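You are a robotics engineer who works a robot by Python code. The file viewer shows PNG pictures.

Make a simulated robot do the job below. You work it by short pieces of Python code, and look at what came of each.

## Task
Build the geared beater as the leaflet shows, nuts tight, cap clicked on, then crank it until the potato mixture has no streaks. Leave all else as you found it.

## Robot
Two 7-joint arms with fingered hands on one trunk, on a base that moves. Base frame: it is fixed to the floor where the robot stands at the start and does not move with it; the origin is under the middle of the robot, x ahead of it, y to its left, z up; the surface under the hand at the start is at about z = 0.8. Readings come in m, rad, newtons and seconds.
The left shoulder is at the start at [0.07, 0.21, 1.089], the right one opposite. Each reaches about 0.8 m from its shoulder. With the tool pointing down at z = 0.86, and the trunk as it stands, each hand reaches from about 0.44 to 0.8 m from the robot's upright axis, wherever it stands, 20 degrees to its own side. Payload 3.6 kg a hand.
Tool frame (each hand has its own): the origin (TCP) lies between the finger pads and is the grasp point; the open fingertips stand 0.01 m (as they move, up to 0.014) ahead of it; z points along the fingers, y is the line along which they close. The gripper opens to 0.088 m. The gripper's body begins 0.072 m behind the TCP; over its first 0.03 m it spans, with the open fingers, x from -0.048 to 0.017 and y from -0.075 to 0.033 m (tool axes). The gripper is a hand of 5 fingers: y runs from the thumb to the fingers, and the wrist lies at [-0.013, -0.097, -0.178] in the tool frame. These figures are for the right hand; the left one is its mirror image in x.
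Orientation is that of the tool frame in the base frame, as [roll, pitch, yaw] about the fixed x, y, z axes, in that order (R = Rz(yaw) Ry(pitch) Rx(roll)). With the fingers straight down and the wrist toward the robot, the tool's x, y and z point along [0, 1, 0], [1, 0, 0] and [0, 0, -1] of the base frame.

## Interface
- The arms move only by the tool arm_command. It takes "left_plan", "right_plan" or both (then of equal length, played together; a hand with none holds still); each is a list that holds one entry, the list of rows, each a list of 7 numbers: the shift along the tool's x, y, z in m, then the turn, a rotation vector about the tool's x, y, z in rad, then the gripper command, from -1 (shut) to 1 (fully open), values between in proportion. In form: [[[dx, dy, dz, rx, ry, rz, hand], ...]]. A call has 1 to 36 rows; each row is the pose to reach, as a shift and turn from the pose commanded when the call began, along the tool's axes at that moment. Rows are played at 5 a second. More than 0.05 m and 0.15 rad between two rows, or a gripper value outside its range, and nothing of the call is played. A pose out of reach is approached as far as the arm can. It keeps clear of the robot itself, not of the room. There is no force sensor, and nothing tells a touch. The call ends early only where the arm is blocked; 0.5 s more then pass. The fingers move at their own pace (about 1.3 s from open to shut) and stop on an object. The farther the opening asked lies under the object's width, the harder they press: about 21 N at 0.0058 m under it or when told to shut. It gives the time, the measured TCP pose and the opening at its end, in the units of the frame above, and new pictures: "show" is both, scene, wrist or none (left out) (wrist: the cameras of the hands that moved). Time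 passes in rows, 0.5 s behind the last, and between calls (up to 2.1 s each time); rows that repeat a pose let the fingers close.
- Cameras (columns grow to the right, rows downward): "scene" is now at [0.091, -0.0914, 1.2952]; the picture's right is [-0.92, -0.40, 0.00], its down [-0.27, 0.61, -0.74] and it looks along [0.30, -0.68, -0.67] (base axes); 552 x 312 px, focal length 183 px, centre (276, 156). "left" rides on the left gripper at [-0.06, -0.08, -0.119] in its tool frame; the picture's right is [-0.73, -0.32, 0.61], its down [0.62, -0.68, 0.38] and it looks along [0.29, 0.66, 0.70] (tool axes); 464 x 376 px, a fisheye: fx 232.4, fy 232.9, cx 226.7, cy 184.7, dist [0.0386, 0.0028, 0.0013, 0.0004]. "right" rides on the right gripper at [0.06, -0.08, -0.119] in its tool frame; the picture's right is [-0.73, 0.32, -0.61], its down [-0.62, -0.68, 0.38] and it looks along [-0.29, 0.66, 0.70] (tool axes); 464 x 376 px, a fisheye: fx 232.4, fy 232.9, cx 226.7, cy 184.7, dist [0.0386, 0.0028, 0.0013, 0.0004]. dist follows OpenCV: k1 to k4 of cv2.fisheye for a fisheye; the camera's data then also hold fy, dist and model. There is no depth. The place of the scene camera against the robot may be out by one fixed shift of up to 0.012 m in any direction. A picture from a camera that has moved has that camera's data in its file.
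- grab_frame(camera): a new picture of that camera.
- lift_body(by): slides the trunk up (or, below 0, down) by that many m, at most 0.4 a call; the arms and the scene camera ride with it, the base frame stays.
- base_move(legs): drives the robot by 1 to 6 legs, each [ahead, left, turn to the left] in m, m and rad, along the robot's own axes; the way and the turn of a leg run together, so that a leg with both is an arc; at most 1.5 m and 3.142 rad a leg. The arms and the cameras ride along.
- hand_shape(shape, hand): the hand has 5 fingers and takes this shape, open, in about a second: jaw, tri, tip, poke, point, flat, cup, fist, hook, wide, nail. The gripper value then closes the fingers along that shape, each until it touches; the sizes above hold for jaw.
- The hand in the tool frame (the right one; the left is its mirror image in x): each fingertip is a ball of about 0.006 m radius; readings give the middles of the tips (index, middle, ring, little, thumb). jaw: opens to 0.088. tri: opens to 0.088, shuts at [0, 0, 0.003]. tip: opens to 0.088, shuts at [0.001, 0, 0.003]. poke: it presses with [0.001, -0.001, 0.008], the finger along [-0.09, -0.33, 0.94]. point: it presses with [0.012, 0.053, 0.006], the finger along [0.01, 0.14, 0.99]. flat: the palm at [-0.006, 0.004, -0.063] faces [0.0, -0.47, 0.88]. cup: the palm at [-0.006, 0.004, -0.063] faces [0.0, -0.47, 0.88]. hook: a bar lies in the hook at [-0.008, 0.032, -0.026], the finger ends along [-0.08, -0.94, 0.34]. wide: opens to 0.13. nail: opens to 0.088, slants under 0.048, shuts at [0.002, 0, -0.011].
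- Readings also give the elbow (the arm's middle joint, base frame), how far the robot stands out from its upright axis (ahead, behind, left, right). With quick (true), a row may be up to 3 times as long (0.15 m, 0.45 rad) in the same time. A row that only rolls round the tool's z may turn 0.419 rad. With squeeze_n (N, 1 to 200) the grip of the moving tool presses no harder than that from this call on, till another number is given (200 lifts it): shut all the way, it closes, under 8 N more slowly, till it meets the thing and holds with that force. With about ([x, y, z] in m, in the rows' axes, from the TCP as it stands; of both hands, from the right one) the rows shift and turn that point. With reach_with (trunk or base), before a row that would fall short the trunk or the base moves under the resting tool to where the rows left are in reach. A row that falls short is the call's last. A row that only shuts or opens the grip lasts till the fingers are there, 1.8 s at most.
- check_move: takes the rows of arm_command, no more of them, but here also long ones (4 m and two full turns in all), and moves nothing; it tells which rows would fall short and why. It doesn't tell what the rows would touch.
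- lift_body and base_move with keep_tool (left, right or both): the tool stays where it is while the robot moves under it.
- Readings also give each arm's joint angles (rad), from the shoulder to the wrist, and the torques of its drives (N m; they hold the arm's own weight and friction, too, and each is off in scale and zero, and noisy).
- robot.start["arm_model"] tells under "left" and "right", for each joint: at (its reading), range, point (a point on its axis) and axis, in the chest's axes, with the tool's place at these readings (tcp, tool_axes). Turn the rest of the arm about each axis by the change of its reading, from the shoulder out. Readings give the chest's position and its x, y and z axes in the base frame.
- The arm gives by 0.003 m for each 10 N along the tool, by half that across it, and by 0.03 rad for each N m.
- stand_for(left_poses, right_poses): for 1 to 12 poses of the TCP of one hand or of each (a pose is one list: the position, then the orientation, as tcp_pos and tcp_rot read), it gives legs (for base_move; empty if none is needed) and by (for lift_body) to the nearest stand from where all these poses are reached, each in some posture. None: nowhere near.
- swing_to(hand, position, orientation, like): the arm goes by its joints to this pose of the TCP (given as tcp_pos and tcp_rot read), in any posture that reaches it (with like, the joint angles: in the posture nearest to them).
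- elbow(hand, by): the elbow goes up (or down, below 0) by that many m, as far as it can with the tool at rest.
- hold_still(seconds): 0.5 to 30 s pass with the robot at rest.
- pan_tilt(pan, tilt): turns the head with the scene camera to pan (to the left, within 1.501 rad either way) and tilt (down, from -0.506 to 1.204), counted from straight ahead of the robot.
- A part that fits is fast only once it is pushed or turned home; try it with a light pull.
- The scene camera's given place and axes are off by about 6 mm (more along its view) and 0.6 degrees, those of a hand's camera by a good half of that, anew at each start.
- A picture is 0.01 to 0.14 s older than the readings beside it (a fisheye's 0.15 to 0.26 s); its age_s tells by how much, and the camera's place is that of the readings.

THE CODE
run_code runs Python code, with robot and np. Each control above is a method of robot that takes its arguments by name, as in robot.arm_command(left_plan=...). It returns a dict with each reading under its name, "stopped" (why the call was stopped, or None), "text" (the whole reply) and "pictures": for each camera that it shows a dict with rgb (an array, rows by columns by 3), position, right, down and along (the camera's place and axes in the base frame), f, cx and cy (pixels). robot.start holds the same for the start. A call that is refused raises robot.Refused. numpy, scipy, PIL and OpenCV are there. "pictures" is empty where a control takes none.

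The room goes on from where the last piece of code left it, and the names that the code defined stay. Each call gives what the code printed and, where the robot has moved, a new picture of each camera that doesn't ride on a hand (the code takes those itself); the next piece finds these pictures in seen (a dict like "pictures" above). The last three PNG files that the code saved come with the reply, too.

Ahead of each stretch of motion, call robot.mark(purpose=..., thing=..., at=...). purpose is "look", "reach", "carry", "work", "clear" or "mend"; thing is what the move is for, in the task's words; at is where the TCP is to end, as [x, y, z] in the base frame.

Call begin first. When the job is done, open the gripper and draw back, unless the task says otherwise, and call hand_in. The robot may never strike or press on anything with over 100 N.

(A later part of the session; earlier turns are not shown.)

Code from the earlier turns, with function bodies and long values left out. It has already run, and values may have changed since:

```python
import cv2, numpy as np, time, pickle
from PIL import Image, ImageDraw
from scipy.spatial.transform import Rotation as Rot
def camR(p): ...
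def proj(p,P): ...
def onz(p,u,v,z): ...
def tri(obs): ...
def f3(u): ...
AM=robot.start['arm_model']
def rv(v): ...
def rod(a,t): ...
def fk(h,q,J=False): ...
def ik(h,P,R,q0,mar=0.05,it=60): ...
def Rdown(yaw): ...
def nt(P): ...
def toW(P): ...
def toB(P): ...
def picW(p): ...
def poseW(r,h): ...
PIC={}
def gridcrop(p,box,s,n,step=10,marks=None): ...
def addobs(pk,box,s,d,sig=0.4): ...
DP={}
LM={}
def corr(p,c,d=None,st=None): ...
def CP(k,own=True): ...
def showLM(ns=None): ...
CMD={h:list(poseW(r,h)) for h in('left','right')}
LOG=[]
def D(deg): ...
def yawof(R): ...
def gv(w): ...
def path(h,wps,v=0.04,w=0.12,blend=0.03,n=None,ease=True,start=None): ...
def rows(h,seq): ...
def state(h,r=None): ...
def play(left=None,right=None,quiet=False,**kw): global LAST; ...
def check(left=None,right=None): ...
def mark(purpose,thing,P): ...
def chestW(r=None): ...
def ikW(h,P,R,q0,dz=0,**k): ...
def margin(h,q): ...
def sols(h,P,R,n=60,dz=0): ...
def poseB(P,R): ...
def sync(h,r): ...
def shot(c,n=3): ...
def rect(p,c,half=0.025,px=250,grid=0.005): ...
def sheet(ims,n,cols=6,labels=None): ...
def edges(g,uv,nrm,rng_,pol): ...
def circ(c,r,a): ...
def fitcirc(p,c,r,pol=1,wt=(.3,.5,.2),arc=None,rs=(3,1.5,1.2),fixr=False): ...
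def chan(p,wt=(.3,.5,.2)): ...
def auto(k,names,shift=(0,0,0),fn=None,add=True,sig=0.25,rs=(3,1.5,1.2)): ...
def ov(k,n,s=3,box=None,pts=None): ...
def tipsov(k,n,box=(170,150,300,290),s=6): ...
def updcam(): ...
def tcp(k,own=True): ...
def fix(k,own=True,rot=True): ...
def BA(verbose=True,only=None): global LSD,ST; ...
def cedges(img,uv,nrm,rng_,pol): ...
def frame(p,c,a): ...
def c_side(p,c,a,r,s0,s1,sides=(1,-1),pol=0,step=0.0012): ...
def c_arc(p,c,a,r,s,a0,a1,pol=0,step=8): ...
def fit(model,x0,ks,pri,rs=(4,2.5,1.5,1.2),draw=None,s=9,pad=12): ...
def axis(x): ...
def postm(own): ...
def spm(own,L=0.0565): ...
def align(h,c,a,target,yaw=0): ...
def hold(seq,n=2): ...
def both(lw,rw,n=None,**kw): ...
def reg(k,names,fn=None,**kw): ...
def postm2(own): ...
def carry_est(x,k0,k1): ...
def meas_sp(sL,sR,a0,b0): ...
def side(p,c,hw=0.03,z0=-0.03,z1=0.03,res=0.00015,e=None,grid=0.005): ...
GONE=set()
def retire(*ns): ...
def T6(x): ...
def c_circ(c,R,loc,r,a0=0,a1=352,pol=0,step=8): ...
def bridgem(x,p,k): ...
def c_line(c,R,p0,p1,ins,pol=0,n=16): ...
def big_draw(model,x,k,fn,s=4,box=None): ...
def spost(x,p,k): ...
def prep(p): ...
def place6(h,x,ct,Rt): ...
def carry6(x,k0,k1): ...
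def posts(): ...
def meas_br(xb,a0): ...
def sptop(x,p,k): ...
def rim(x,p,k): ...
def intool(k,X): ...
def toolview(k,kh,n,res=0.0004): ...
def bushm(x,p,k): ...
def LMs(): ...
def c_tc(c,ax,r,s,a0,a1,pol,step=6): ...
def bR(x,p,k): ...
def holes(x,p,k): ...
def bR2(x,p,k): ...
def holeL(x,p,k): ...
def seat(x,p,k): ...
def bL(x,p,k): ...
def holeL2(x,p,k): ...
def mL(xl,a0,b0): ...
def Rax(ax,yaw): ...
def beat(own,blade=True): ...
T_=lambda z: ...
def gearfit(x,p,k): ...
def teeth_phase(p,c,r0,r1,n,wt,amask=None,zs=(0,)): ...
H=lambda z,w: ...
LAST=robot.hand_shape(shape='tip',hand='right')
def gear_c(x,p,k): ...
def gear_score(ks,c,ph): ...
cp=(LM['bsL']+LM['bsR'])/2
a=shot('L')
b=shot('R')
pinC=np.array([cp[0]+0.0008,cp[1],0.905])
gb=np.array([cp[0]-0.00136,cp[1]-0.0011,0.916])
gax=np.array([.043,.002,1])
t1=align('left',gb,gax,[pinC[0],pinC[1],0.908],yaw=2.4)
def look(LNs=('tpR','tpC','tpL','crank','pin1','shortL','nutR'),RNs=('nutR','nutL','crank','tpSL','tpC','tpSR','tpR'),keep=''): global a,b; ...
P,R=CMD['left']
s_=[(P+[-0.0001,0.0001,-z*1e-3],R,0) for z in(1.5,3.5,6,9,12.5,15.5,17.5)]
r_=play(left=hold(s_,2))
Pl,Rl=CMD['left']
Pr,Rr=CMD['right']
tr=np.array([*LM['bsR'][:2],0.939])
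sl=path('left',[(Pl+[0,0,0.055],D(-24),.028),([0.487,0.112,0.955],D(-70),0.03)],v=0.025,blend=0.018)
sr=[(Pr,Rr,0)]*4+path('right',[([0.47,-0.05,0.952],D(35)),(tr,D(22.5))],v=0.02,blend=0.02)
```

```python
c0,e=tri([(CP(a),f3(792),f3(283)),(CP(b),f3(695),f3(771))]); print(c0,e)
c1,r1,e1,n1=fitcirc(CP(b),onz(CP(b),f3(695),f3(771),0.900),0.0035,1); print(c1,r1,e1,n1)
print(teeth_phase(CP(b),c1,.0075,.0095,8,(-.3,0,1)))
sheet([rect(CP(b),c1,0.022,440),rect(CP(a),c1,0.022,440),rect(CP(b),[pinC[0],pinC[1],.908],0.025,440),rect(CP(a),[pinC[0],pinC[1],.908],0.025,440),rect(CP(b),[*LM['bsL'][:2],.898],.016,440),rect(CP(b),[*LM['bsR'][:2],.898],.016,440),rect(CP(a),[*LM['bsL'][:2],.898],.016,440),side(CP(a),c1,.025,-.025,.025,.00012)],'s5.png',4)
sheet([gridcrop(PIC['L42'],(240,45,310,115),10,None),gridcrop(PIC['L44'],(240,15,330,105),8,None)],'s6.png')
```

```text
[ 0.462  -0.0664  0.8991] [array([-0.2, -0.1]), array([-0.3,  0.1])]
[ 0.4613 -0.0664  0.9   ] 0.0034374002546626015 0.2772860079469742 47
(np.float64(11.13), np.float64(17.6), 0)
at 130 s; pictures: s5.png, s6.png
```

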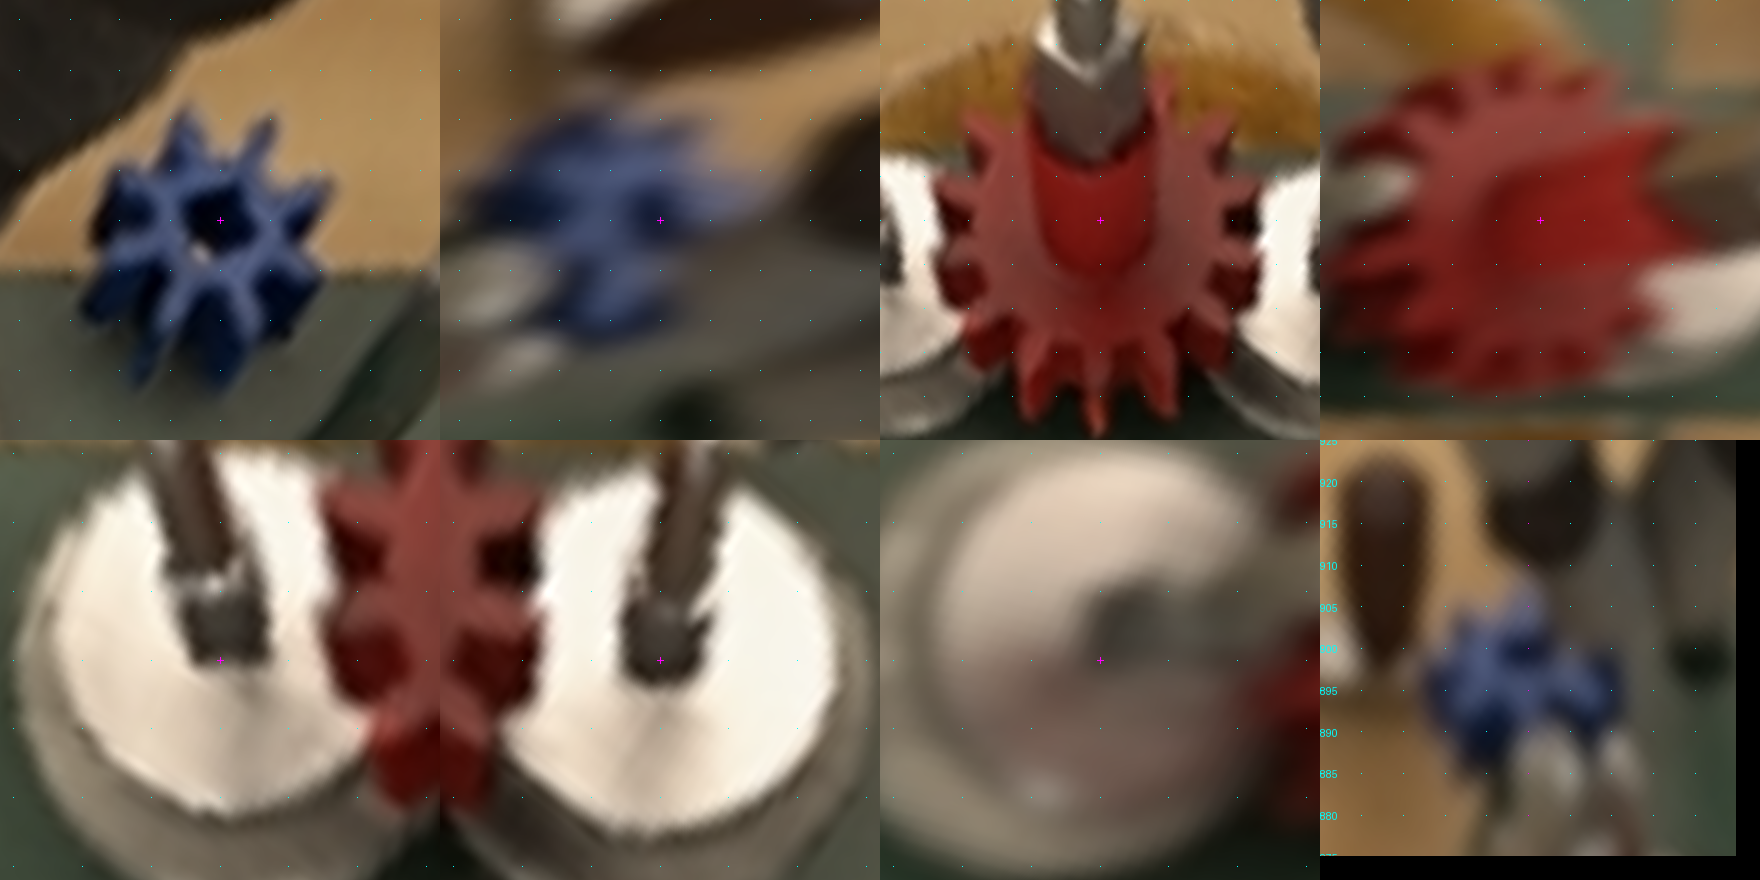

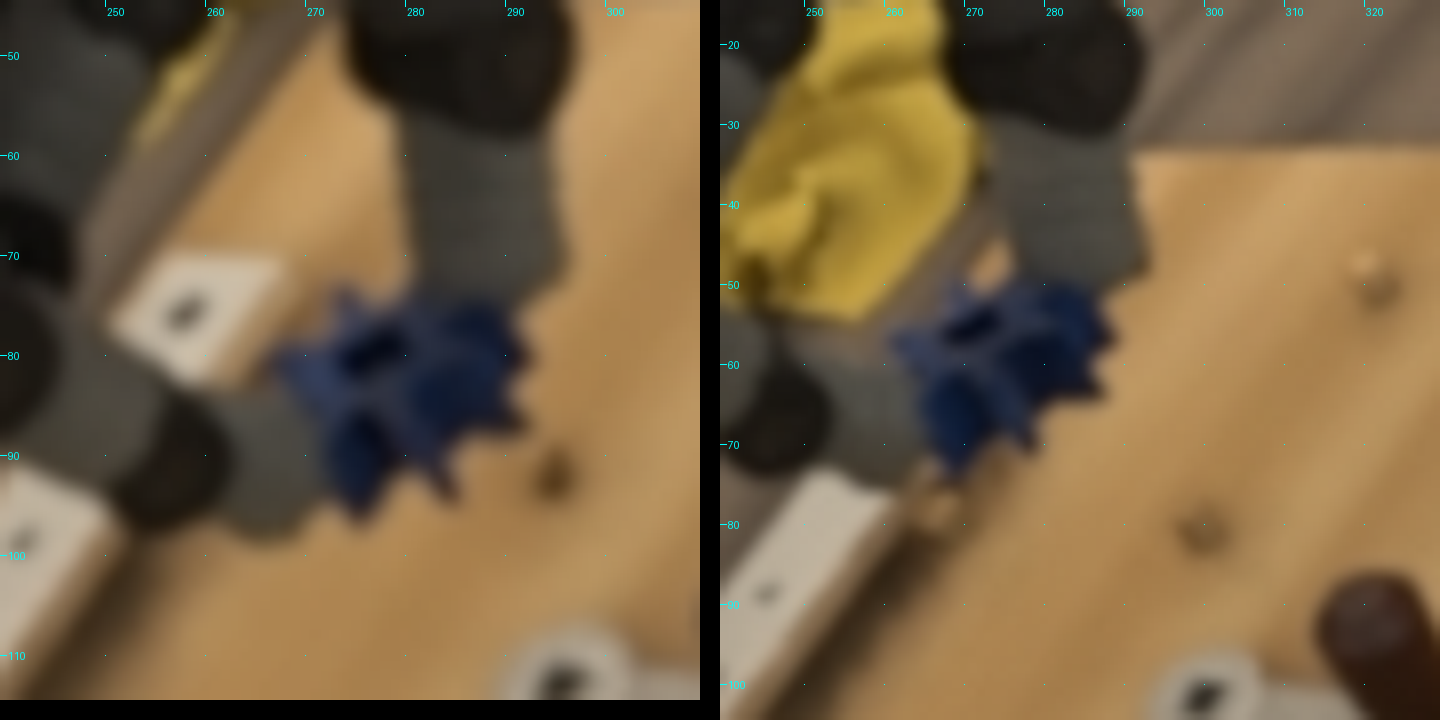

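```python
import inspect
print(GONE)
ia=ov(a,None,2,pts={});ib=ov(b,None,2,pts={})
sheet([ia,ib],'ab.png',2)
```

```text
{'brBL', 'brL', 'bt1', 'brBR', 'pin2', 'gear', 'brR', 'longL', 'bushR', 'bt2', 'brPin', 'bushL', 'longR'}
at 130 s; pictures: ab.png
```

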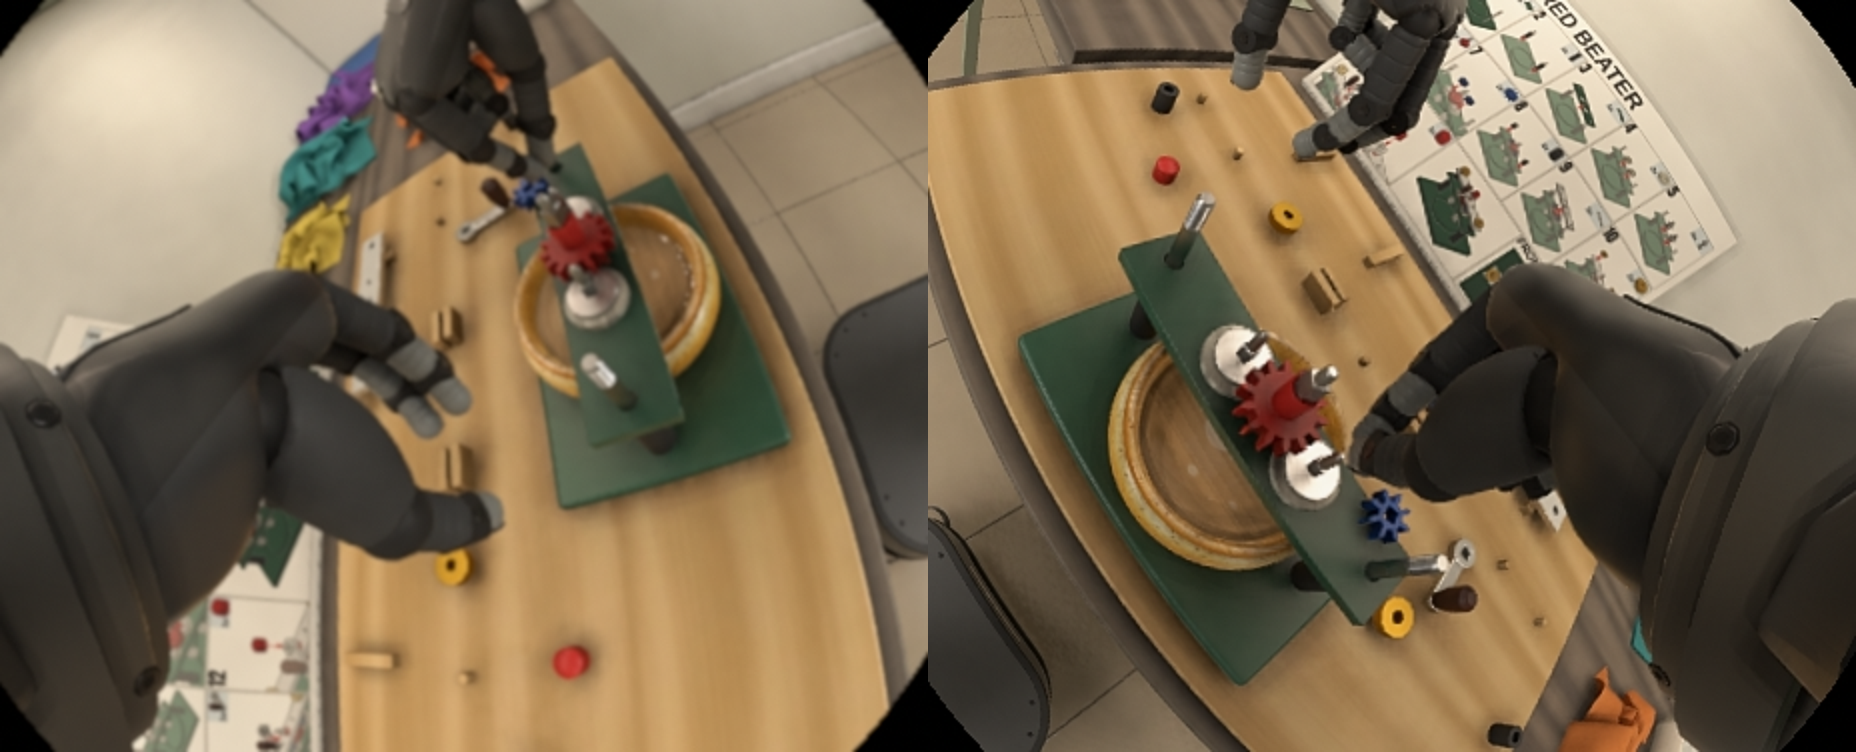

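```python
print(len(LOG))
for i in range(len(LOG)-22,len(LOG)):
    r=LOG[i]['r']
    for h in ['right']:
        P,R=poseW(r,h); tp=np.array(r[h+'_fingertips'])
        print(i,'t',r.get('t'),np.round(P*1e3,1),'yaw %.1f'%yawof(R),'cmdw',round(LOG[i]['cmd'][h][2]*1e3,1),'w',round(r[h+'_width']*1e3,1),'tips',np.round(tp[[0,1,4]]*1e3,1).tolist())
print(LAST['text'])
```

```text
46
24 t 72.2 [444.2 -28.  900.7] yaw 30.0 cmdw 13.0 w 11.7 tips [[7.6, 12.7, 4.2], [-6.8, 13.5, 2.9], [0.0, -12.3, 1.5]]
25 t 73.4 [444.2 -27.1 902.3] yaw 30.0 cmdw 13.0 w 12.9 tips [[7.9, 12.0, 3.7], [-7.0, 11.8, 3.3], [-1.4, -11.3, 2.0]]
26 t 77.4 [449.3 -99.  965.7] yaw 74.8 cmdw 40.0 w 38.8 tips [[8.2, 26.2, 2.2], [-8.2, 25.0, 2.8], [-0.1, -26.3, 1.8]]
27 t 78.8 [ 449.1 -100.1  965.5] yaw 74.8 cmdw 40.0 w 38.8 tips [[8.2, 26.2, 2.2], [-8.2, 25.0, 2.8], [-0.1, -26.3, 1.8]]
28 t 80.5 [ 449.1 -100.1  965.5] yaw 74.8 cmdw 40.0 w 38.8 tips [[8.2, 26.2, 2.2], [-8.2, 25.0, 2.8], [-0.1, -26.3, 1.8]]
29 t 85.0 [446.8 -98.7 966.1] yaw 74.8 cmdw 40.0 w 38.8 tips [[8.2, 26.2, 2.2], [-8.2, 25.0, 2.8], [-0.1, -26.3, 1.8]]
30 t 87.8 [585.1 -61.1 861.1] yaw 29.9 cmdw 40.0 w 39.2 tips [[8.2, 26.2, 2.2], [-8.2, 25.0, 2.8], [-0.1, -26.3, 1.8]]
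31 t 90.2 [582.8 -60.1 858.8] yaw 30.0 cmdw 0.0 w 17.0 tips [[6.9, 13.0, 3.2], [-6.7, 15.1, 2.6], [0.4, -13.1, 1.8]]
32 t 93.4 [442.1 -28.7 952.6] yaw 30.0 cmdw 0.0 w 16.9 tips [[6.9, 13.0, 3.2], [-6.7, 15.1, 2.6], [0.4, -13.1, 1.8]]
33 t 96.4 [440.3 -28.  906.9] yaw 30.1 cmdw 0.0 w 17.0 tips [[6.9, 13.0, 3.2], [-6.7, 15.1, 2.6], [0.4, -13.1, 1.8]]
34 t 98.9 [439.2 -28.1 902.7] yaw 30.1 cmdw 34.0 w 34.4 tips [[7.4, 21.8, 2.7], [-7.6, 22.5, 3.1], [-0.4, -22.9, 2.4]]
35 t 101.6 [ 484.8 -105.1  956. ] yaw 70.0 cmdw 36.0 w 35.7 tips [[8.3, 23.5, 2.1], [-6.7, 23.6, 2.9], [0.4, -24.1, 1.9]]
36 t 104.5 [ 485.  -105.2  956.1] yaw 69.9 cmdw 36.0 w 35.7 tips [[8.3, 23.5, 2.1], [-6.7, 23.6, 2.9], [0.4, -24.1, 1.9]]
37 t 107.1 [ 484.9 -105.2  956.2] yaw 69.9 cmdw 36.0 w 35.7 tips [[8.3, 23.5, 2.1], [-6.7, 23.6, 2.9], [0.4, -24.1, 1.9]]
38 t 110.6 [ 484.8 -105.1  956.3] yaw 69.9 cmdw 36.0 w 35.7 tips [[8.3, 23.5, 2.1], [-6.7, 23.6, 2.9], [0.4, -24.1, 1.9]]
39 t 114.7 [ 598.8 -104.7  818.6] yaw 69.6 cmdw 36.0 w 36.6 tips [[0.0, 24.4, 3.2], [-7.2, -2.8, -39.6], [0.1, -25.4, 2.5]]
40 t 117.2 [ 599.8 -106.2  820.6] yaw 69.5 cmdw 0.0 w 15.2 tips [[1.2, 14.8, 2.5], [-6.9, -2.5, -46.9], [-0.5, -12.0, 1.8]]
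41 t 120.9 [ 486.1 -122.4  944.6] yaw 72.0 cmdw 0.0 w 16.8 tips [[-0.1, 14.4, 3.1], [-7.3, -1.8, -48.6], [0.9, -13.6, 1.6]]
42 t 122.7 [ 486.1 -122.4  944.6] yaw 72.0 cmdw 0.0 w 16.6 tips [[-0.1, 14.4, 3.1], [-7.3, -1.8, -48.6], [-0.5, -13.1, 1.0]]
43 t 124.6 [ 486.  -122.6  944.6] yaw 72.0 cmdw 0.0 w 16.6 tips [[-0.1, 14.4, 3.1], [-7.3, -1.8, -48.6], [-0.5, -13.1, 1.0]]
44 t 125.4 [ 486.1 -122.4  944.6] yaw 72.0 cmdw 0.0 w 16.6 tips [[-0.1, 14.4, 3.1], [-7.3, -1.8, -48.6], [-0.5, -13.1, 1.0]]
45 t 130.4 [441.2 -29.4 939.6] yaw 22.6 cmdw 0.0 w 0.0 tips [[1.4, 3.4, 2.6], [-7.3, -1.8, -48.6], [-0.9, -3.0, 1.3]]
t: 130.4
left_tcp_pos: [0.3708, -0.4194, 0.955]
left_tcp_rot: [-3.138, 0.004, 0.009]
left_width: 0.027
left_shape: tri
left_fingertips: [[-0.0068, 0.0211, 0.0041], [0.0071, 0.0213, 0.0037], [0.0222, -0.006, -0.0474], [0.0309, -0.0083, -0.0517], [0.0002, -0.021, 0.0026]]
left_joint angles: [1.632, 0.799, -2.0, 1.822, 1.744, -0.565, -0.356]
left_joint torques: [11.98, -0.2, 5.82, 0.14, 0.12, 0.42, 0.04]
left_elbow: [0.2941, -0.0651, 1.2467]
right_tcp_pos: [0.2803, -0.5339, 0.9396]
right_tcp_rot: [-3.138, -0.001, 1.621]
right_width: 0.0
right_shape: tip
right_fingertips: [[0.0014, 0.0034, 0.0026], [-0.0073, -0.0018, -0.0486], [-0.0208, -0.0038, -0.0551], [-0.0311, -0.0048, -0.0591], [-0.0009, -0.003, 0.0013]]
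right_joint angles: [1.182, 0.649, -1.593, 2.154, 0.564, -1.276, 1.236]
right_joint torques: [9.99, 0.3, 5.99, 2.25, -0.43, 0.22, 0.07]
right_elbow: [0.0462, -0.8083, 1.1433]
left joints allow a turn about the tool's z of: [1.571, 0.0]
right joints allow a turn about the tool's z of: [2.094, -3.142]
trunk travel left (down, up): [-0.775, 0.165]
robot x, y, heading: [-0.1239, -0.3507, -0.335]
stands out: [0.547, 0.267, 0.487, 0.433]
chest position: [-0.122, -0.355, 1.2426]
chest axes: [[0.9443, -0.329, -0.0029], [0.329, 0.9443, -0.0003], [0.0029, -0.0007, 1.0]]
head pan, tilt: [-0.002, 0.749]
at 130 s; pictures: none, as the robot has not moved
```

```python
print(list(PIC.keys())[-16:])
ims=[];lab=[]
for k in list(PIC.keys())[-14:]:
    p=CP(k)
    kk='R'+k[1:]
    if kk not in PIC: continue
    P,R=tcp(kk)
    u,v=proj(p,P+[0,0,-0.004])
    if not(20<u<440 and 20<v<356): continue
    hw=45 if k[0]=='R' else 30
    im=Image.fromarray(p['rgb']).crop((int(u-hw),int(v-hw),int(u+hw),int(v+hw))).resize((380,380),Image.BICUBIC); ims.append(im); lab.append(k+' %s'%np.round(P*1e3))
sheet(ims,'g.png',5,lab)
```

```text
['L38', 'R38', 'L39', 'R39', 'L40', 'R40', 'L41', 'R41', 'L42', 'R42', 'L43', 'R43', 'L44', 'R44', 'L45', 'R45']
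at 130 s; pictures: g.png
```

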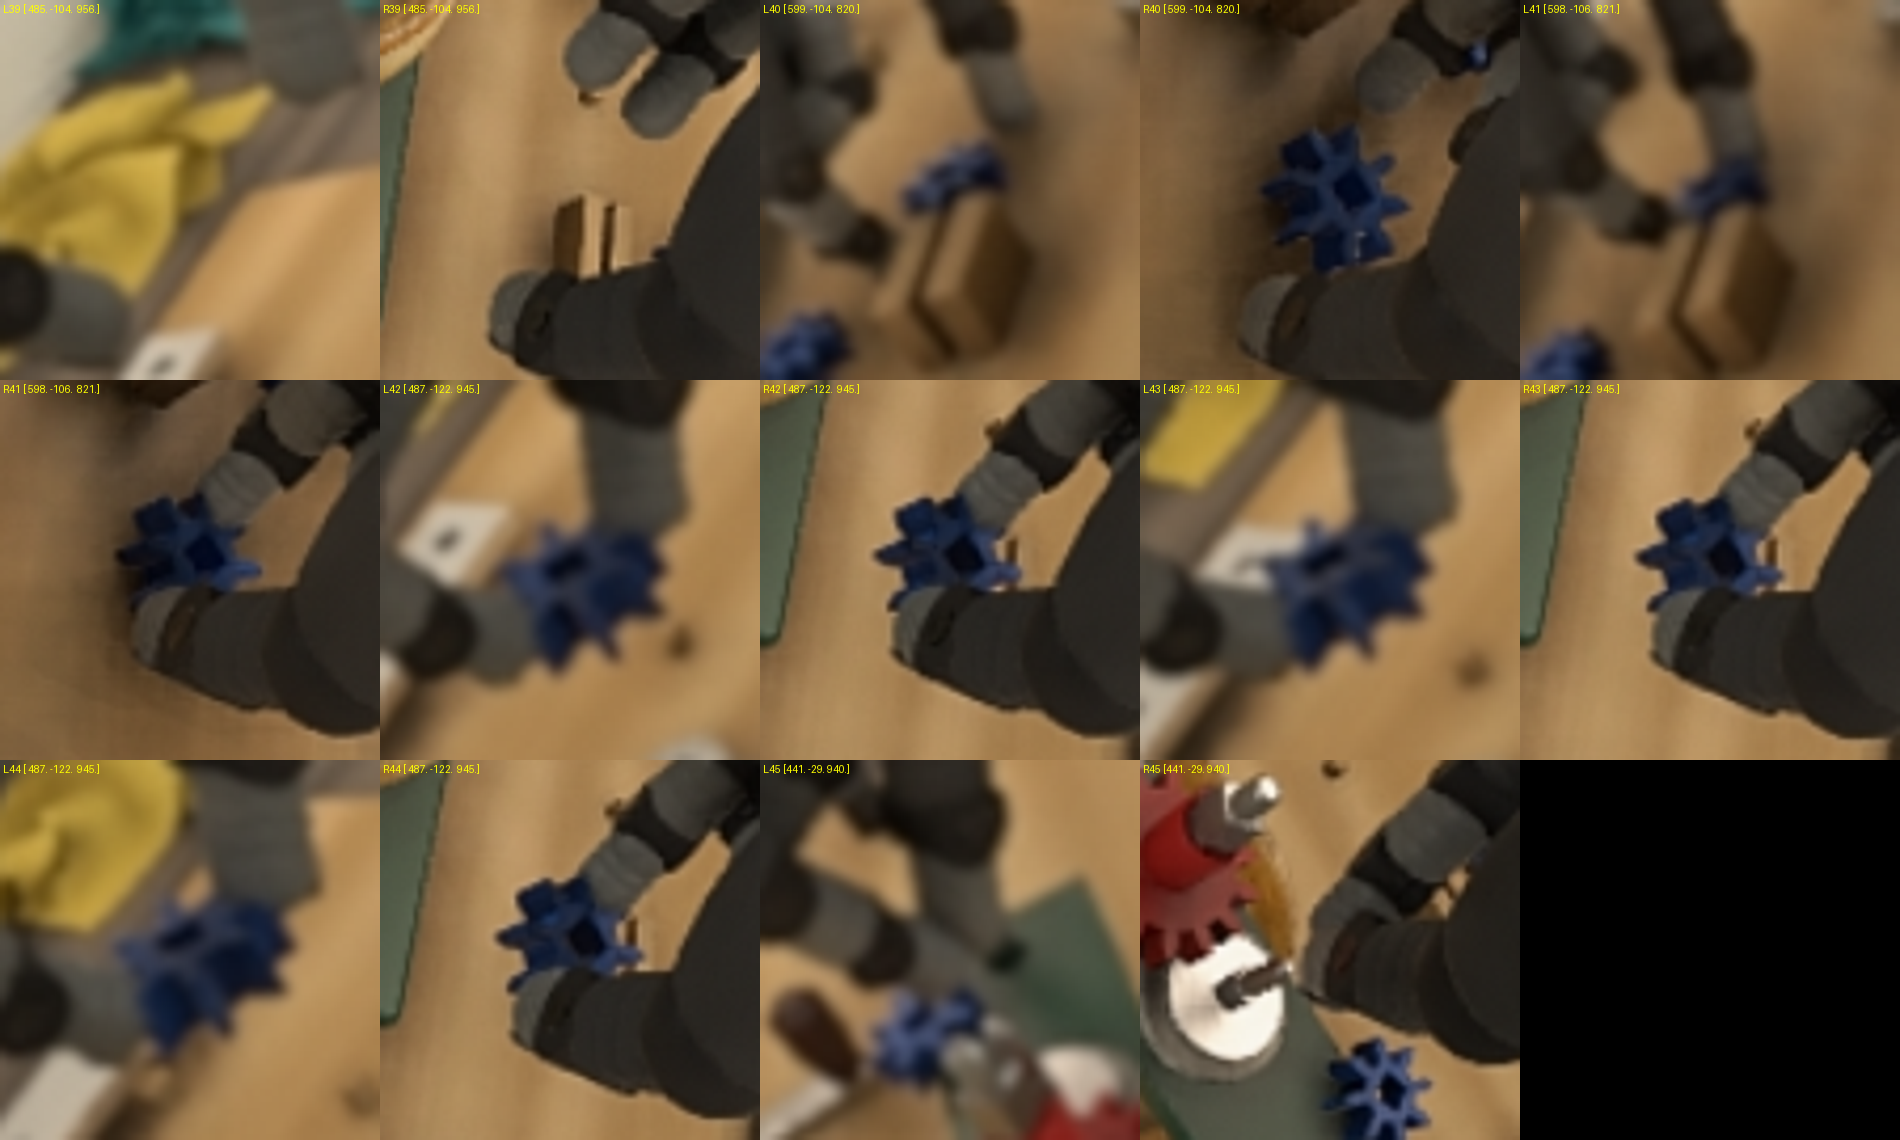

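```python
print({h:[np.round(j['range'],2).tolist() for j in robot.start['arm_model'][h]['joints']] if 'joints' in robot.start['arm_model'][h] else robot.start['arm_model'][h].keys() for h in ['left','right']})
pp=np.array([0.4615,-0.0664,0.899])
for h in ['right','left']:
    for yw in [-50,-27,-22,-12,-5,0,5]:
        seq=[(pp+[0,0,0.05],D(yw),0.03),(pp,D(yw),0.03)]
        c=robot.check_move(**{h+'_plan':[rows(h,seq)]}); print(h,yw,c['text'][:230].replace('\n',' '))
```

```text
{'left': dict_keys(['at', 'range', 'point', 'axis', 'slides', 'tcp', 'tool_axes', 'ax', 'pt', 'rg']), 'right': dict_keys(['at', 'range', 'point', 'axis', 'slides', 'tcp', 'tool_axes', 'ax', 'pt', 'rg'])}
right -50 every row is in reach right fingertips at the last pose, as now bent (base frame): [[0.288, -0.58, 0.896], [0.279, -0.577, 0.948], [0.265, -0.58, 0.954], [0.255, -0.583, 0.958], [0.284, -0.574, 0.897]]
right -27 every row is in reach right fingertips at the last pose, as now bent (base frame): [[0.289, -0.579, 0.896], [0.279, -0.58, 0.948], [0.268, -0.588, 0.954], [0.26, -0.594, 0.958], [0.283, -0.575, 0.897]]
right -22 every row is in reach right fingertips at the last pose, as now bent (base frame): [[0.289, -0.578, 0.896], [0.28, -0.58, 0.948], [0.269, -0.59, 0.954], [0.261, -0.596, 0.958], [0.283, -0.575, 0.897]]
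right -12 every row is in reach right fingertips at the last pose, as now bent (base frame): [[0.29, -0.578, 0.896], [0.28, -0.581, 0.948], [0.271, -0.592, 0.954], [0.265, -0.6, 0.958], [0.283, -0.576, 0.897]]
right -5 every row is in reach right fingertips at the last pose, as now bent (base frame): [[0.29, -0.577, 0.896], [0.281, -0.582, 0.948], [0.273, -0.594, 0.954], [0.268, -0.603, 0.958], [0.283, -0.576, 0.897]]
right 0 every row is in reach right fingertips at the last pose, as now bent (base frame): [[0.29, -0.577, 0.896], [0.282, -0.582, 0.948], [0.275, -0.595, 0.954], [0.271, -0.604, 0.958], [0.283, -0.576, 0.897]]
right 5 every row is in reach right fingertips at the last pose, as now bent (base frame): [[0.29, -0.577, 0.896], [0.282, -0.583, 0.948], [0.277, -0.596, 0.954], [0.273, -0.605, 0.958], [0.283, -0.577, 0.897]]
left -50 left hand would fall short: row 1, 2 (row 1: the arm would meet the other arm; short by 0.016 m and 0.035 rad; the last pose is in reach with the trunk moved by -0.15 m; with reach_with the robot looks for a place from which the r
left -27 left hand would fall short: row 1, 2 (row 1: the arm would meet the other arm; short by 0.044 m and 0.192 rad; the last pose is in reach with the trunk moved by -0.15 m; with reach_with the robot looks for a place from which the r
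left -22 left hand would fall short: row 1, 2 (row 1: the arm would meet the other arm; short by 0.05 m and 0.227 rad; the last pose is in reach with the trunk moved by -0.15 m; with reach_with the robot looks for a place from which the ro
left -12 left hand would fall short: row 1, 2 (row 1: the arm would meet the other arm; short by 0.058 m and 0.332 rad; the last pose is in reach with the trunk moved by -0.15 m; with reach_with the robot looks for a place from which the r
left -5 left hand would fall short: row 1, 2 (row 1: the arm would meet the other arm; short by 0.064 m and 0.401 rad; the last pose is in reach with the trunk moved by -0.15 m; with reach_with the robot looks for a place from which the r
left 0 left hand would fall short: row 1, 2 (row 1: the arm would meet the other arm; short by 0.068 m and 0.454 rad; the last pose is in reach with the trunk moved by 0.1 m; with reach_with the robot looks for a place from which the row
left 5 left hand would fall short: row 1, 2 (row 1: the arm would meet the other arm; short by 0.071 m and 0.524 rad; the last pose is in reach with the trunk moved by 0.1 m; with reach_with the robot looks for a place from which the row
at 130 s; pictures: scene
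```

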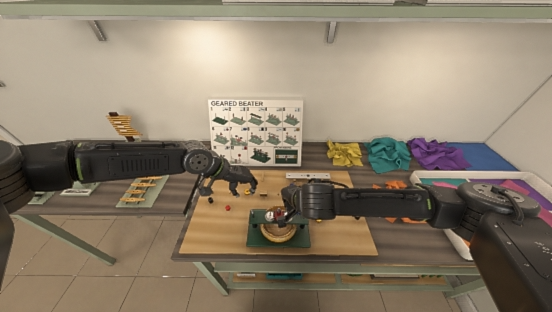

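```python
print(np.round(AM['right']['rg'],2).tolist())
q=np.array(LAST['right_joint angles'])
for P,yw in [(pp,-5),((0.442,-0.0287,0.908),0),((0.442,-0.0287,0.908),-12),((0.442,-0.0287,0.908),-22.5),((0.442,-0.0287,0.94),-22.5),((0.442,0.027,0.908),22.5),((0.442,0.027,0.908),0)]:
    s=sols('right',np.array(P),D(yw),n=40)
    print(P,yw,[(round(m,2),np.round(q_,2).tolist()) for m,q_,e in s[:2]])
    q2,o=ikW('right',np.array(P),D(yw),q); print('   near',o,np.round(q2,2))
for yw in [-12,-22.5,-30]:
    seq=[(pp+[0,0,0.04],D(-5),0.03),(pp,D(-5),0.03),(pp+[0,0,0.04],D(-5),0.03),(np.array((0.442,-0.0287,0.94)),D(yw),0.03),(np.array((0.442,-0.0287,0.908)),D(yw),0.03)]
    c=robot.check_move(right_plan=[rows('right',seq)]); print(yw,c['text'][:200])
ims=[rect(CP(b),np.array([0.4615,-0.0664,0.8995]),0.02,500),rect(CP(a),np.array([0.4615,-0.0664,0.8995]),0.02,500),rect(CP(b),np.array([0.442,-0.0287,0.9056]),0.02,500)]
sheet(ims,'r.png',3)
```

```text
[[-1.15, 2.97], [-0.4, 2.57], [-2.57, 2.57], [0.03, 2.51], [-2.86, 2.86], [-1.41, 1.41], [-3.0, 3.0]]
[ 0.4615 -0.0664  0.899 ] -5 [(np.float64(0.17), [1.77, 0.32, -2.39, 2.05, 0.67, -1.11, 2.24]), (np.float64(0.12), [1.53, 0.5, -2.1, 2.05, 0.59, -1.29, 1.98])]
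   near True [ 1.42  0.55 -1.97  2.05  0.55 -1.35  1.88]
(0.442, -0.0287, 0.908) 0 [(np.float64(0.24), [1.74, 0.27, -2.31, 2.07, 0.68, -1.17, 2.19]), (np.float64(0.22), [1.78, 0.24, -2.35, 2.07, 0.69, -1.14, 2.23])]
   near True [ 1.48  0.44 -2.02  2.07  0.58 -1.36  1.92]
(0.442, -0.0287, 0.908) -12 [(np.float64(0.2), [1.8, 0.14, -2.36, 2.04, 0.83, -1.21, 2.41]), (np.float64(0.17), [1.77, 0.18, -2.32, 2.03, 0.82, -1.25, 2.37])]
   near True [ 1.74  0.21 -2.29  2.03  0.8  -1.28  2.34]
(0.442, -0.0287, 0.908) -22.5 [(np.float64(0.13), [1.79, 0.1, -2.34, 1.99, 0.96, -1.28, 2.51]), (np.float64(0.1), [1.76, 0.13, -2.3, 1.99, 0.94, -1.32, 2.49])]
   near True [ 1.73  0.15 -2.27  1.99  0.92 -1.35  2.46]
(0.442, -0.0287, 0.94) -22.5 [(np.float64(0.12), [1.87, 0.13, -2.29, 2.04, 1.02, -1.3, 2.48]), (np.float64(0.11), [1.86, 0.13, -2.29, 2.04, 1.02, -1.3, 2.47])]
   near True [ 1.82  0.17 -2.24  2.04  1.   -1.35  2.44]
(0.442, 0.027, 0.908) 22.5 [(np.float64(0.31), [1.54, 0.34, -2.08, 2.0, -2.56, 1.07, -1.46]), (np.float64(0.22), [1.78, 0.17, -2.34, 2.0, 0.6, -0.9, 1.98])]
   near True [ 1.12  0.46 -1.63  2.    0.48 -1.29  1.29]
(0.442, 0.027, 0.908) 0 [(np.float64(0.26), [1.77, 0.06, -2.31, 1.95, 0.8, -1.14, 2.25]), (np.float64(0.22), [1.72, 0.11, -2.25, 1.95, -2.36, 1.2, -0.95])]
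   near True [ 1.53  0.23 -2.06  1.95  0.69 -1.35  2.02]
-12 every row is in reach
right fingertips at the last pose, as now bent (base frame): [[0.284, -0.536, 0.905], [0.275, -0.539, 0.957], [0.266, -0.55, 0.963], [0.26, -0.558, 0.967], [0.277, -0.534, 0.906]
-22.5 every row is in reach
right fingertips at the last pose, as now bent (base frame): [[0.284, -0.536, 0.905], [0.274, -0.538, 0.957], [0.263, -0.547, 0.963], [0.256, -0.554, 0.967], [0.277, -0.533, 0.90
-30 every row is in reach
right fingertips at the last pose, as now bent (base frame): [[0.284, -0.537, 0.905], [0.274, -0.537, 0.957], [0.262, -0.545, 0.963], [0.253, -0.551, 0.967], [0.278, -0.533, 0.90
at 130 s; pictures: scene, r.png
```

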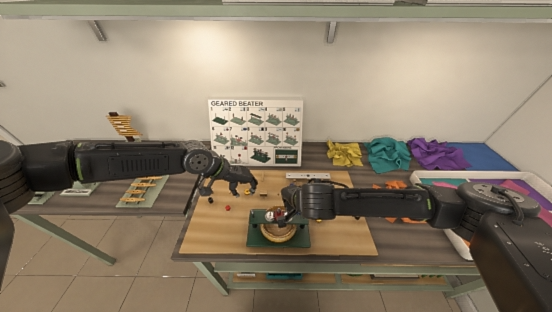

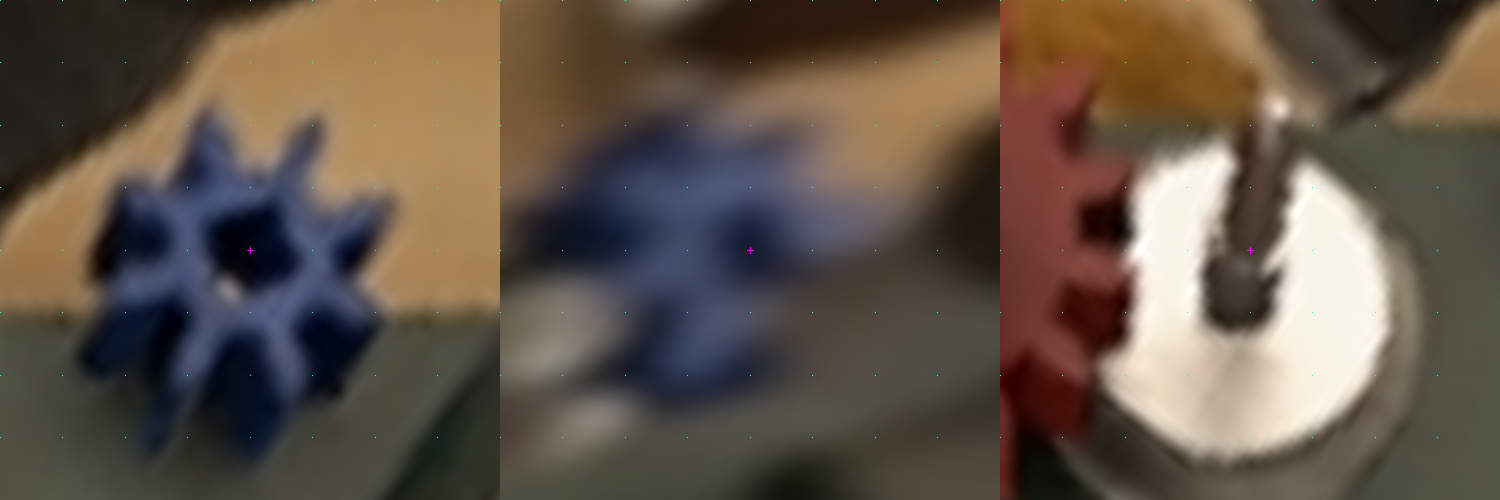

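```python
import time
from scipy.ndimage import gaussian_filter
from scipy.optimize import least_squares
def rays(p,U,V):
    x=(U-p['cx'])/p['f']; y=(V-p['cy'])/p['fy']; td=np.hypot(x,y); th=td.copy(); k=p['dist']
    for i in range(12): th=td/(1+k[0]*th**2+k[1]*th**4+k[2]*th**6+k[3]*th**8)
    s=np.sin(th)/np.maximum(td,1e-9); d=np.stack([x*s,y*s,np.cos(th)],-1)@camR(p).T
    return d/np.linalg.norm(d,axis=-1,keepdims=True)
PS=dict(rt=11.9,rr=7.0,wt=0.7,wr=1.6,hs=3.15,H=10.)
def pin_sdf(x,y,S):
    r=np.hypot(x,y); an=(np.arctan2(y,x)+np.pi/8)%(np.pi/4)-np.pi/8; u=r*np.cos(an); v=np.abs(r*np.sin(an))
    hw=S['wr']+(S['wt']-S['wr'])*np.clip((u-S['rr'])/(S['rt']-S['rr']),0,1)**1.5
    tooth=np.maximum(v-hw,u-S['rt']); out=np.minimum(tooth,r-S['rr'])
    return np.maximum(out,S['hs']-np.maximum(np.abs(x),np.abs(y)))
def pin_render(p,Dr,C,R,S):
    o=R.T@(p['position']-C)*1e3; d=Dr@R; sg=lambda s:1/(1+np.exp(np.clip(s/0.07,-30,30)))
    zs=np.linspace(0,-S['H'],26); t=(zs[:,None,None]-o[2])/d[None,...,2]
    X=o[0]+t*d[None,...,0]; Y=o[1]+t*d[None,...,1]; s=pin_sdf(X,Y,S)
    top=sg(s[0]); al=sg(s.min(0)); return top,al
def rx(x): return Rot.from_rotvec([x[3]*1e-3,x[4]*1e-3,0]).as_matrix()@Rot.from_euler('z',x[5],degrees=True).as_matrix()
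def pin_fit(ks,x0,pri=(3,3,1,60,60,10),S=None,shape=False,fn=None,excl=None):
    """x: top centre mm, tilt mrad (about W x,y), yaw deg of the flats"""
    S=dict(S or PS); x0=np.array(x0,float); dat={}; ss=2
    for k in ks:
        p=CP(k); uv=proj(p,np.array([x0[:3]*1e-3+[i*.0145,j*.0145,l] for i in(-1,1) for j in(-1,1) for l in(.001,-.011)]))
        lo=np.maximum(np.floor(uv.min(0)).astype(int)-1,0); hi=np.ceil(uv.max(0)).astype(int)+1
        im=p['rgb'][lo[1]:hi[1],lo[0]:hi[0]].astype(float); hh,ww=im.shape[:2]
        U,V=np.meshgrid(lo[0]+(np.arange(ww*ss)+.5)/ss-.5,lo[1]+(np.arange(hh*ss)+.5)/ss-.5)
        dat[k]=dict(p=p,im=im,Dr=rays(p,U,V),bl=0.65 if k[0]=='R' else 1.35,lo=lo)
    keys=['rt','rr','wt','wr','hs'] if shape else []
    def model(x,k):
        S2=dict(S); S2.update({n:x[6+i] for i,n in enumerate(keys)}); q=dat[k]
        top,al=pin_render(q['p'],q['Dr'],x[:3]*1e-3,rx(x),S2); hh,ww=q['im'].shape[:2]
        f=lambda A:gaussian_filter(A,q['bl']*ss).reshape(hh,ss,ww,ss).mean((1,3))
        return f(top),f(al)
    def prepbg(x):
        for k in ks:
            q=dat[k]; top,al=model(x,k); im=q['im']; blue=(im[...,2]-im[...,0])
            isb=gaussian_filter((blue>4).astype(float),q['bl'])
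            m=((al<0.1)&(isb<0.05)).astype(float)+1e-9; bg=0
            num=sum(gaussian_filter(im*m[...,None],(s,s,0))*w for s,w in((1.2,1),(3,.02),(8,1e-4))); den=sum(gaussian_filter(m,s)*w for s,w in((1.2,1),(3,.02),(8,1e-4)))
            q['bg']=num/den[...,None]
            w=np.ones(al.shape); w[(al>0.5)&(isb<0.15)]=0.0; w=np.minimum(w,gaussian_filter(w,1.0)**3)
            if excl and k in excl:
                for (u,v,r) in excl[k]:
                    yy,xx=np.mgrid[:al.shape[0],:al.shape[1]]; w[np.hypot(xx+q['lo'][0]-u,yy+q['lo'][1]-v)<r]=0
            q['w']=w
            A=np.stack([top,al-top],-1).reshape(-1,2); y=(im-(1-al)[...,None]*q['bg']).reshape(-1,3); ww_=(w*(al>0.8)).reshape(-1,1)
            q['col']=np.linalg.lstsq(A*ww_,y*ww_,rcond=None)[0]
    def img(x,k):
        q=dat[k]; top,al=model(x,k); return top[...,None]*q['col'][0]+(al-top)[...,None]*q['col'][1]+(1-al)[...,None]*q['bg']
    xs=np.r_[x0,[S[n] for n in keys]]; xp=xs.copy(); pr=np.r_[pri,[.5]*len(keys)]; sc=np.r_[1,1,1,60,60,4,[1]*len(keys)]
    for it in range(5):
        prepbg(xs)
        def f(z):
            x=xs+z*sc
            return np.concatenate([((img(x,k)-dat[k]['im'])*dat[k]['w'][...,None]).ravel()/(12 if k[0]=='R' else 16) for k in ks]+[(x-xp)/pr*3])
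        z=np.zeros(len(xs))
        for j in range(2):
            e=f(z); J=np.stack([(f(z+np.eye(len(z))[i]*.04)-f(z-np.eye(len(z))[i]*.04))/.08 for i in range(len(z))],1); w=1/(1+e**2/1.5); w[-len(z):]=1
            Hh=J.T@(J*w[:,None]); z=z-1.3*np.linalg.solve(Hh,J.T@(w*e))
        xs=xs+z*sc
    sd=np.sqrt(np.diag(np.linalg.inv(Hh)))*sc*3; print(ks,'x',np.round(xs,2).tolist(),'sd',np.round(sd,2).tolist(),'rms %.2f'%np.sqrt((e**2).mean()))
    if fn:
        ims=[]
        for k in ks:
            for A in(dat[k]['im'],img(xs,k)*(0.5+0.5*dat[k]['w'][...,None])):
                I=Image.fromarray(np.clip(A*1.4,0,255).astype(np.uint8)); s=440/max(I.size); ims.append(I.resize((int(I.width*s),int(I.height*s)),Image.BICUBIC))
        sheet(ims,fn,4)
    return xs
t0=time.time()
x=pin_fit(['R45'],[461.5,-66.4,899.8,0,0,18],pri=(3,3,.3,20,20,10),shape=True,fn='p.png'); print(time.time()-t0)
x=pin_fit(['R40'],[598.8,-104.9,821.6,0,0,50],pri=(3,3,.3,20,20,10),shape=True,fn='p2.png')
```

```text
['R45'] x [461.36, -66.45, 899.79, -14.23, -16.16, 17.02, 11.9, 6.49, 0.53, 1.43, 3.33] sd [0.23, 0.12, 0.3, 10.05, 12.27, 0.39, 0.11, 0.13, 0.11, 0.11, 0.1] rms 0.65
5.498325824737549
['R40'] x [598.85, -104.93, 821.57, 7.92, -0.63, 47.55, 11.82, 6.53, 0.5, 1.29, 3.29] sd [0.23, 0.16, 0.3, 12.87, 13.35, 0.48, 0.13, 0.19, 0.12, 0.14, 0.15] rms 0.39
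at 130 s; pictures: p.png, p2.png
```

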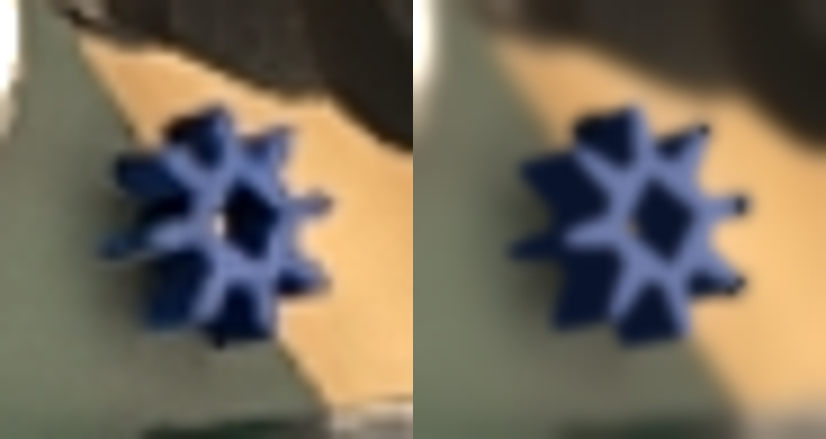

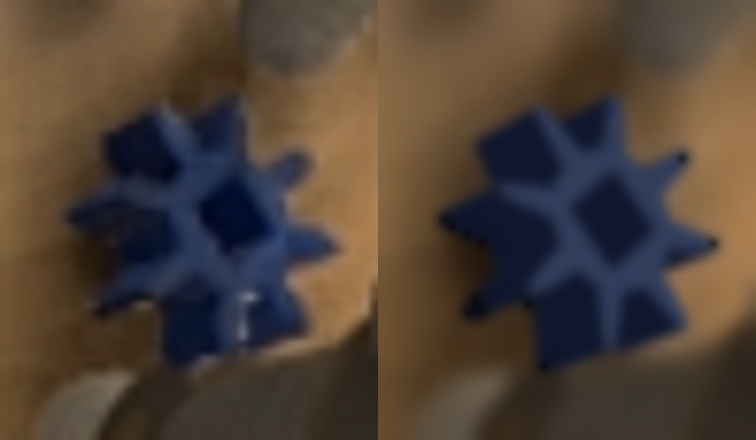

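```python
PS.update(rt=11.9,rr=6.5,wt=.52,wr=1.38,hs=3.3)
for i,x0 in [(41,[598.5,-105.5,821.6,0,0,48]),(42,[486.5,-122,945,0,0,50]),(43,[486.5,-122,945,0,0,50]),(44,[486.5,-122,945,0,0,50])]:
    k='R%d'%i
    if i>42: x0=x
    x=pin_fit([k] if i==41 else [k,'L%d'%i],x0,pri=(3,3,1.5,300,300,10),fn='p%d.png'%i if i in(42,44) else None)
    x=pin_fit([k] if i==41 else [k,'L%d'%i],x,pri=(3,3,1.5,300,300,10),fn='p%d.png'%i if i in(42,44) else None)
    P,R=tcp(k); print('   in tool',intool(k,x[:3]*1e-3),'axis in tool',np.round(R.T@rx(x)[:,2],3))
```

```text
['R41'] x [598.9, -103.58, 819.68, 17.13, 62.87, 49.5] sd [0.66, 0.51, 0.98, 22.86, 23.58, 0.71] rms 0.38
['R41'] x [599.75, -102.93, 818.43, 19.48, 59.58, 49.51] sd [0.62, 0.47, 0.92, 22.42, 21.41, 0.65] rms 0.37
   in tool [-0.1  3.5  2.9] axis in tool [-0.07  -0.002 -0.998]
['R42', 'L42'] x [486.15, -120.14, 945.49, 17.77, 37.29, 50.64] sd [0.13, 0.12, 0.17, 14.72, 14.76, 0.47] rms 0.53
['R42', 'L42'] x [486.17, -120.1, 945.54, 26.53, 28.92, 50.91] sd [0.13, 0.12, 0.17, 18.03, 14.74, 0.49] rms 0.54
   in tool [ 1.2  1.1 -0.3] axis in tool [-0.042 -0.02  -0.999]
['R43', 'L43'] x [486.31, -120.72, 945.53, 85.03, 35.24, 50.7] sd [0.12, 0.1, 0.14, 14.65, 13.93, 0.41] rms 0.55
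['R43', 'L43'] x [486.31, -120.72, 945.52, 84.93, 34.74, 50.7] sd [0.12, 0.1, 0.14, 14.48, 13.82, 0.41] rms 0.56
   in tool [ 0.8  0.6 -0.3] axis in tool [-0.065 -0.074 -0.995]
['R44', 'L44'] x [486.45, -120.61, 945.66, 56.79, 31.83, 50.9] sd [0.12, 0.1, 0.15, 13.17, 15.12, 0.38] rms 0.54
['R44', 'L44'] x [486.46, -120.6, 945.66, 53.22, 33.03, 50.9] sd [0.12, 0.1, 0.15, 13.34, 15.2, 0.4] rms 0.54
   in tool [ 0.7  0.9 -0.4] axis in tool [-0.054 -0.044 -0.998]
at 130 s; pictures: p42.png, p44.png
```

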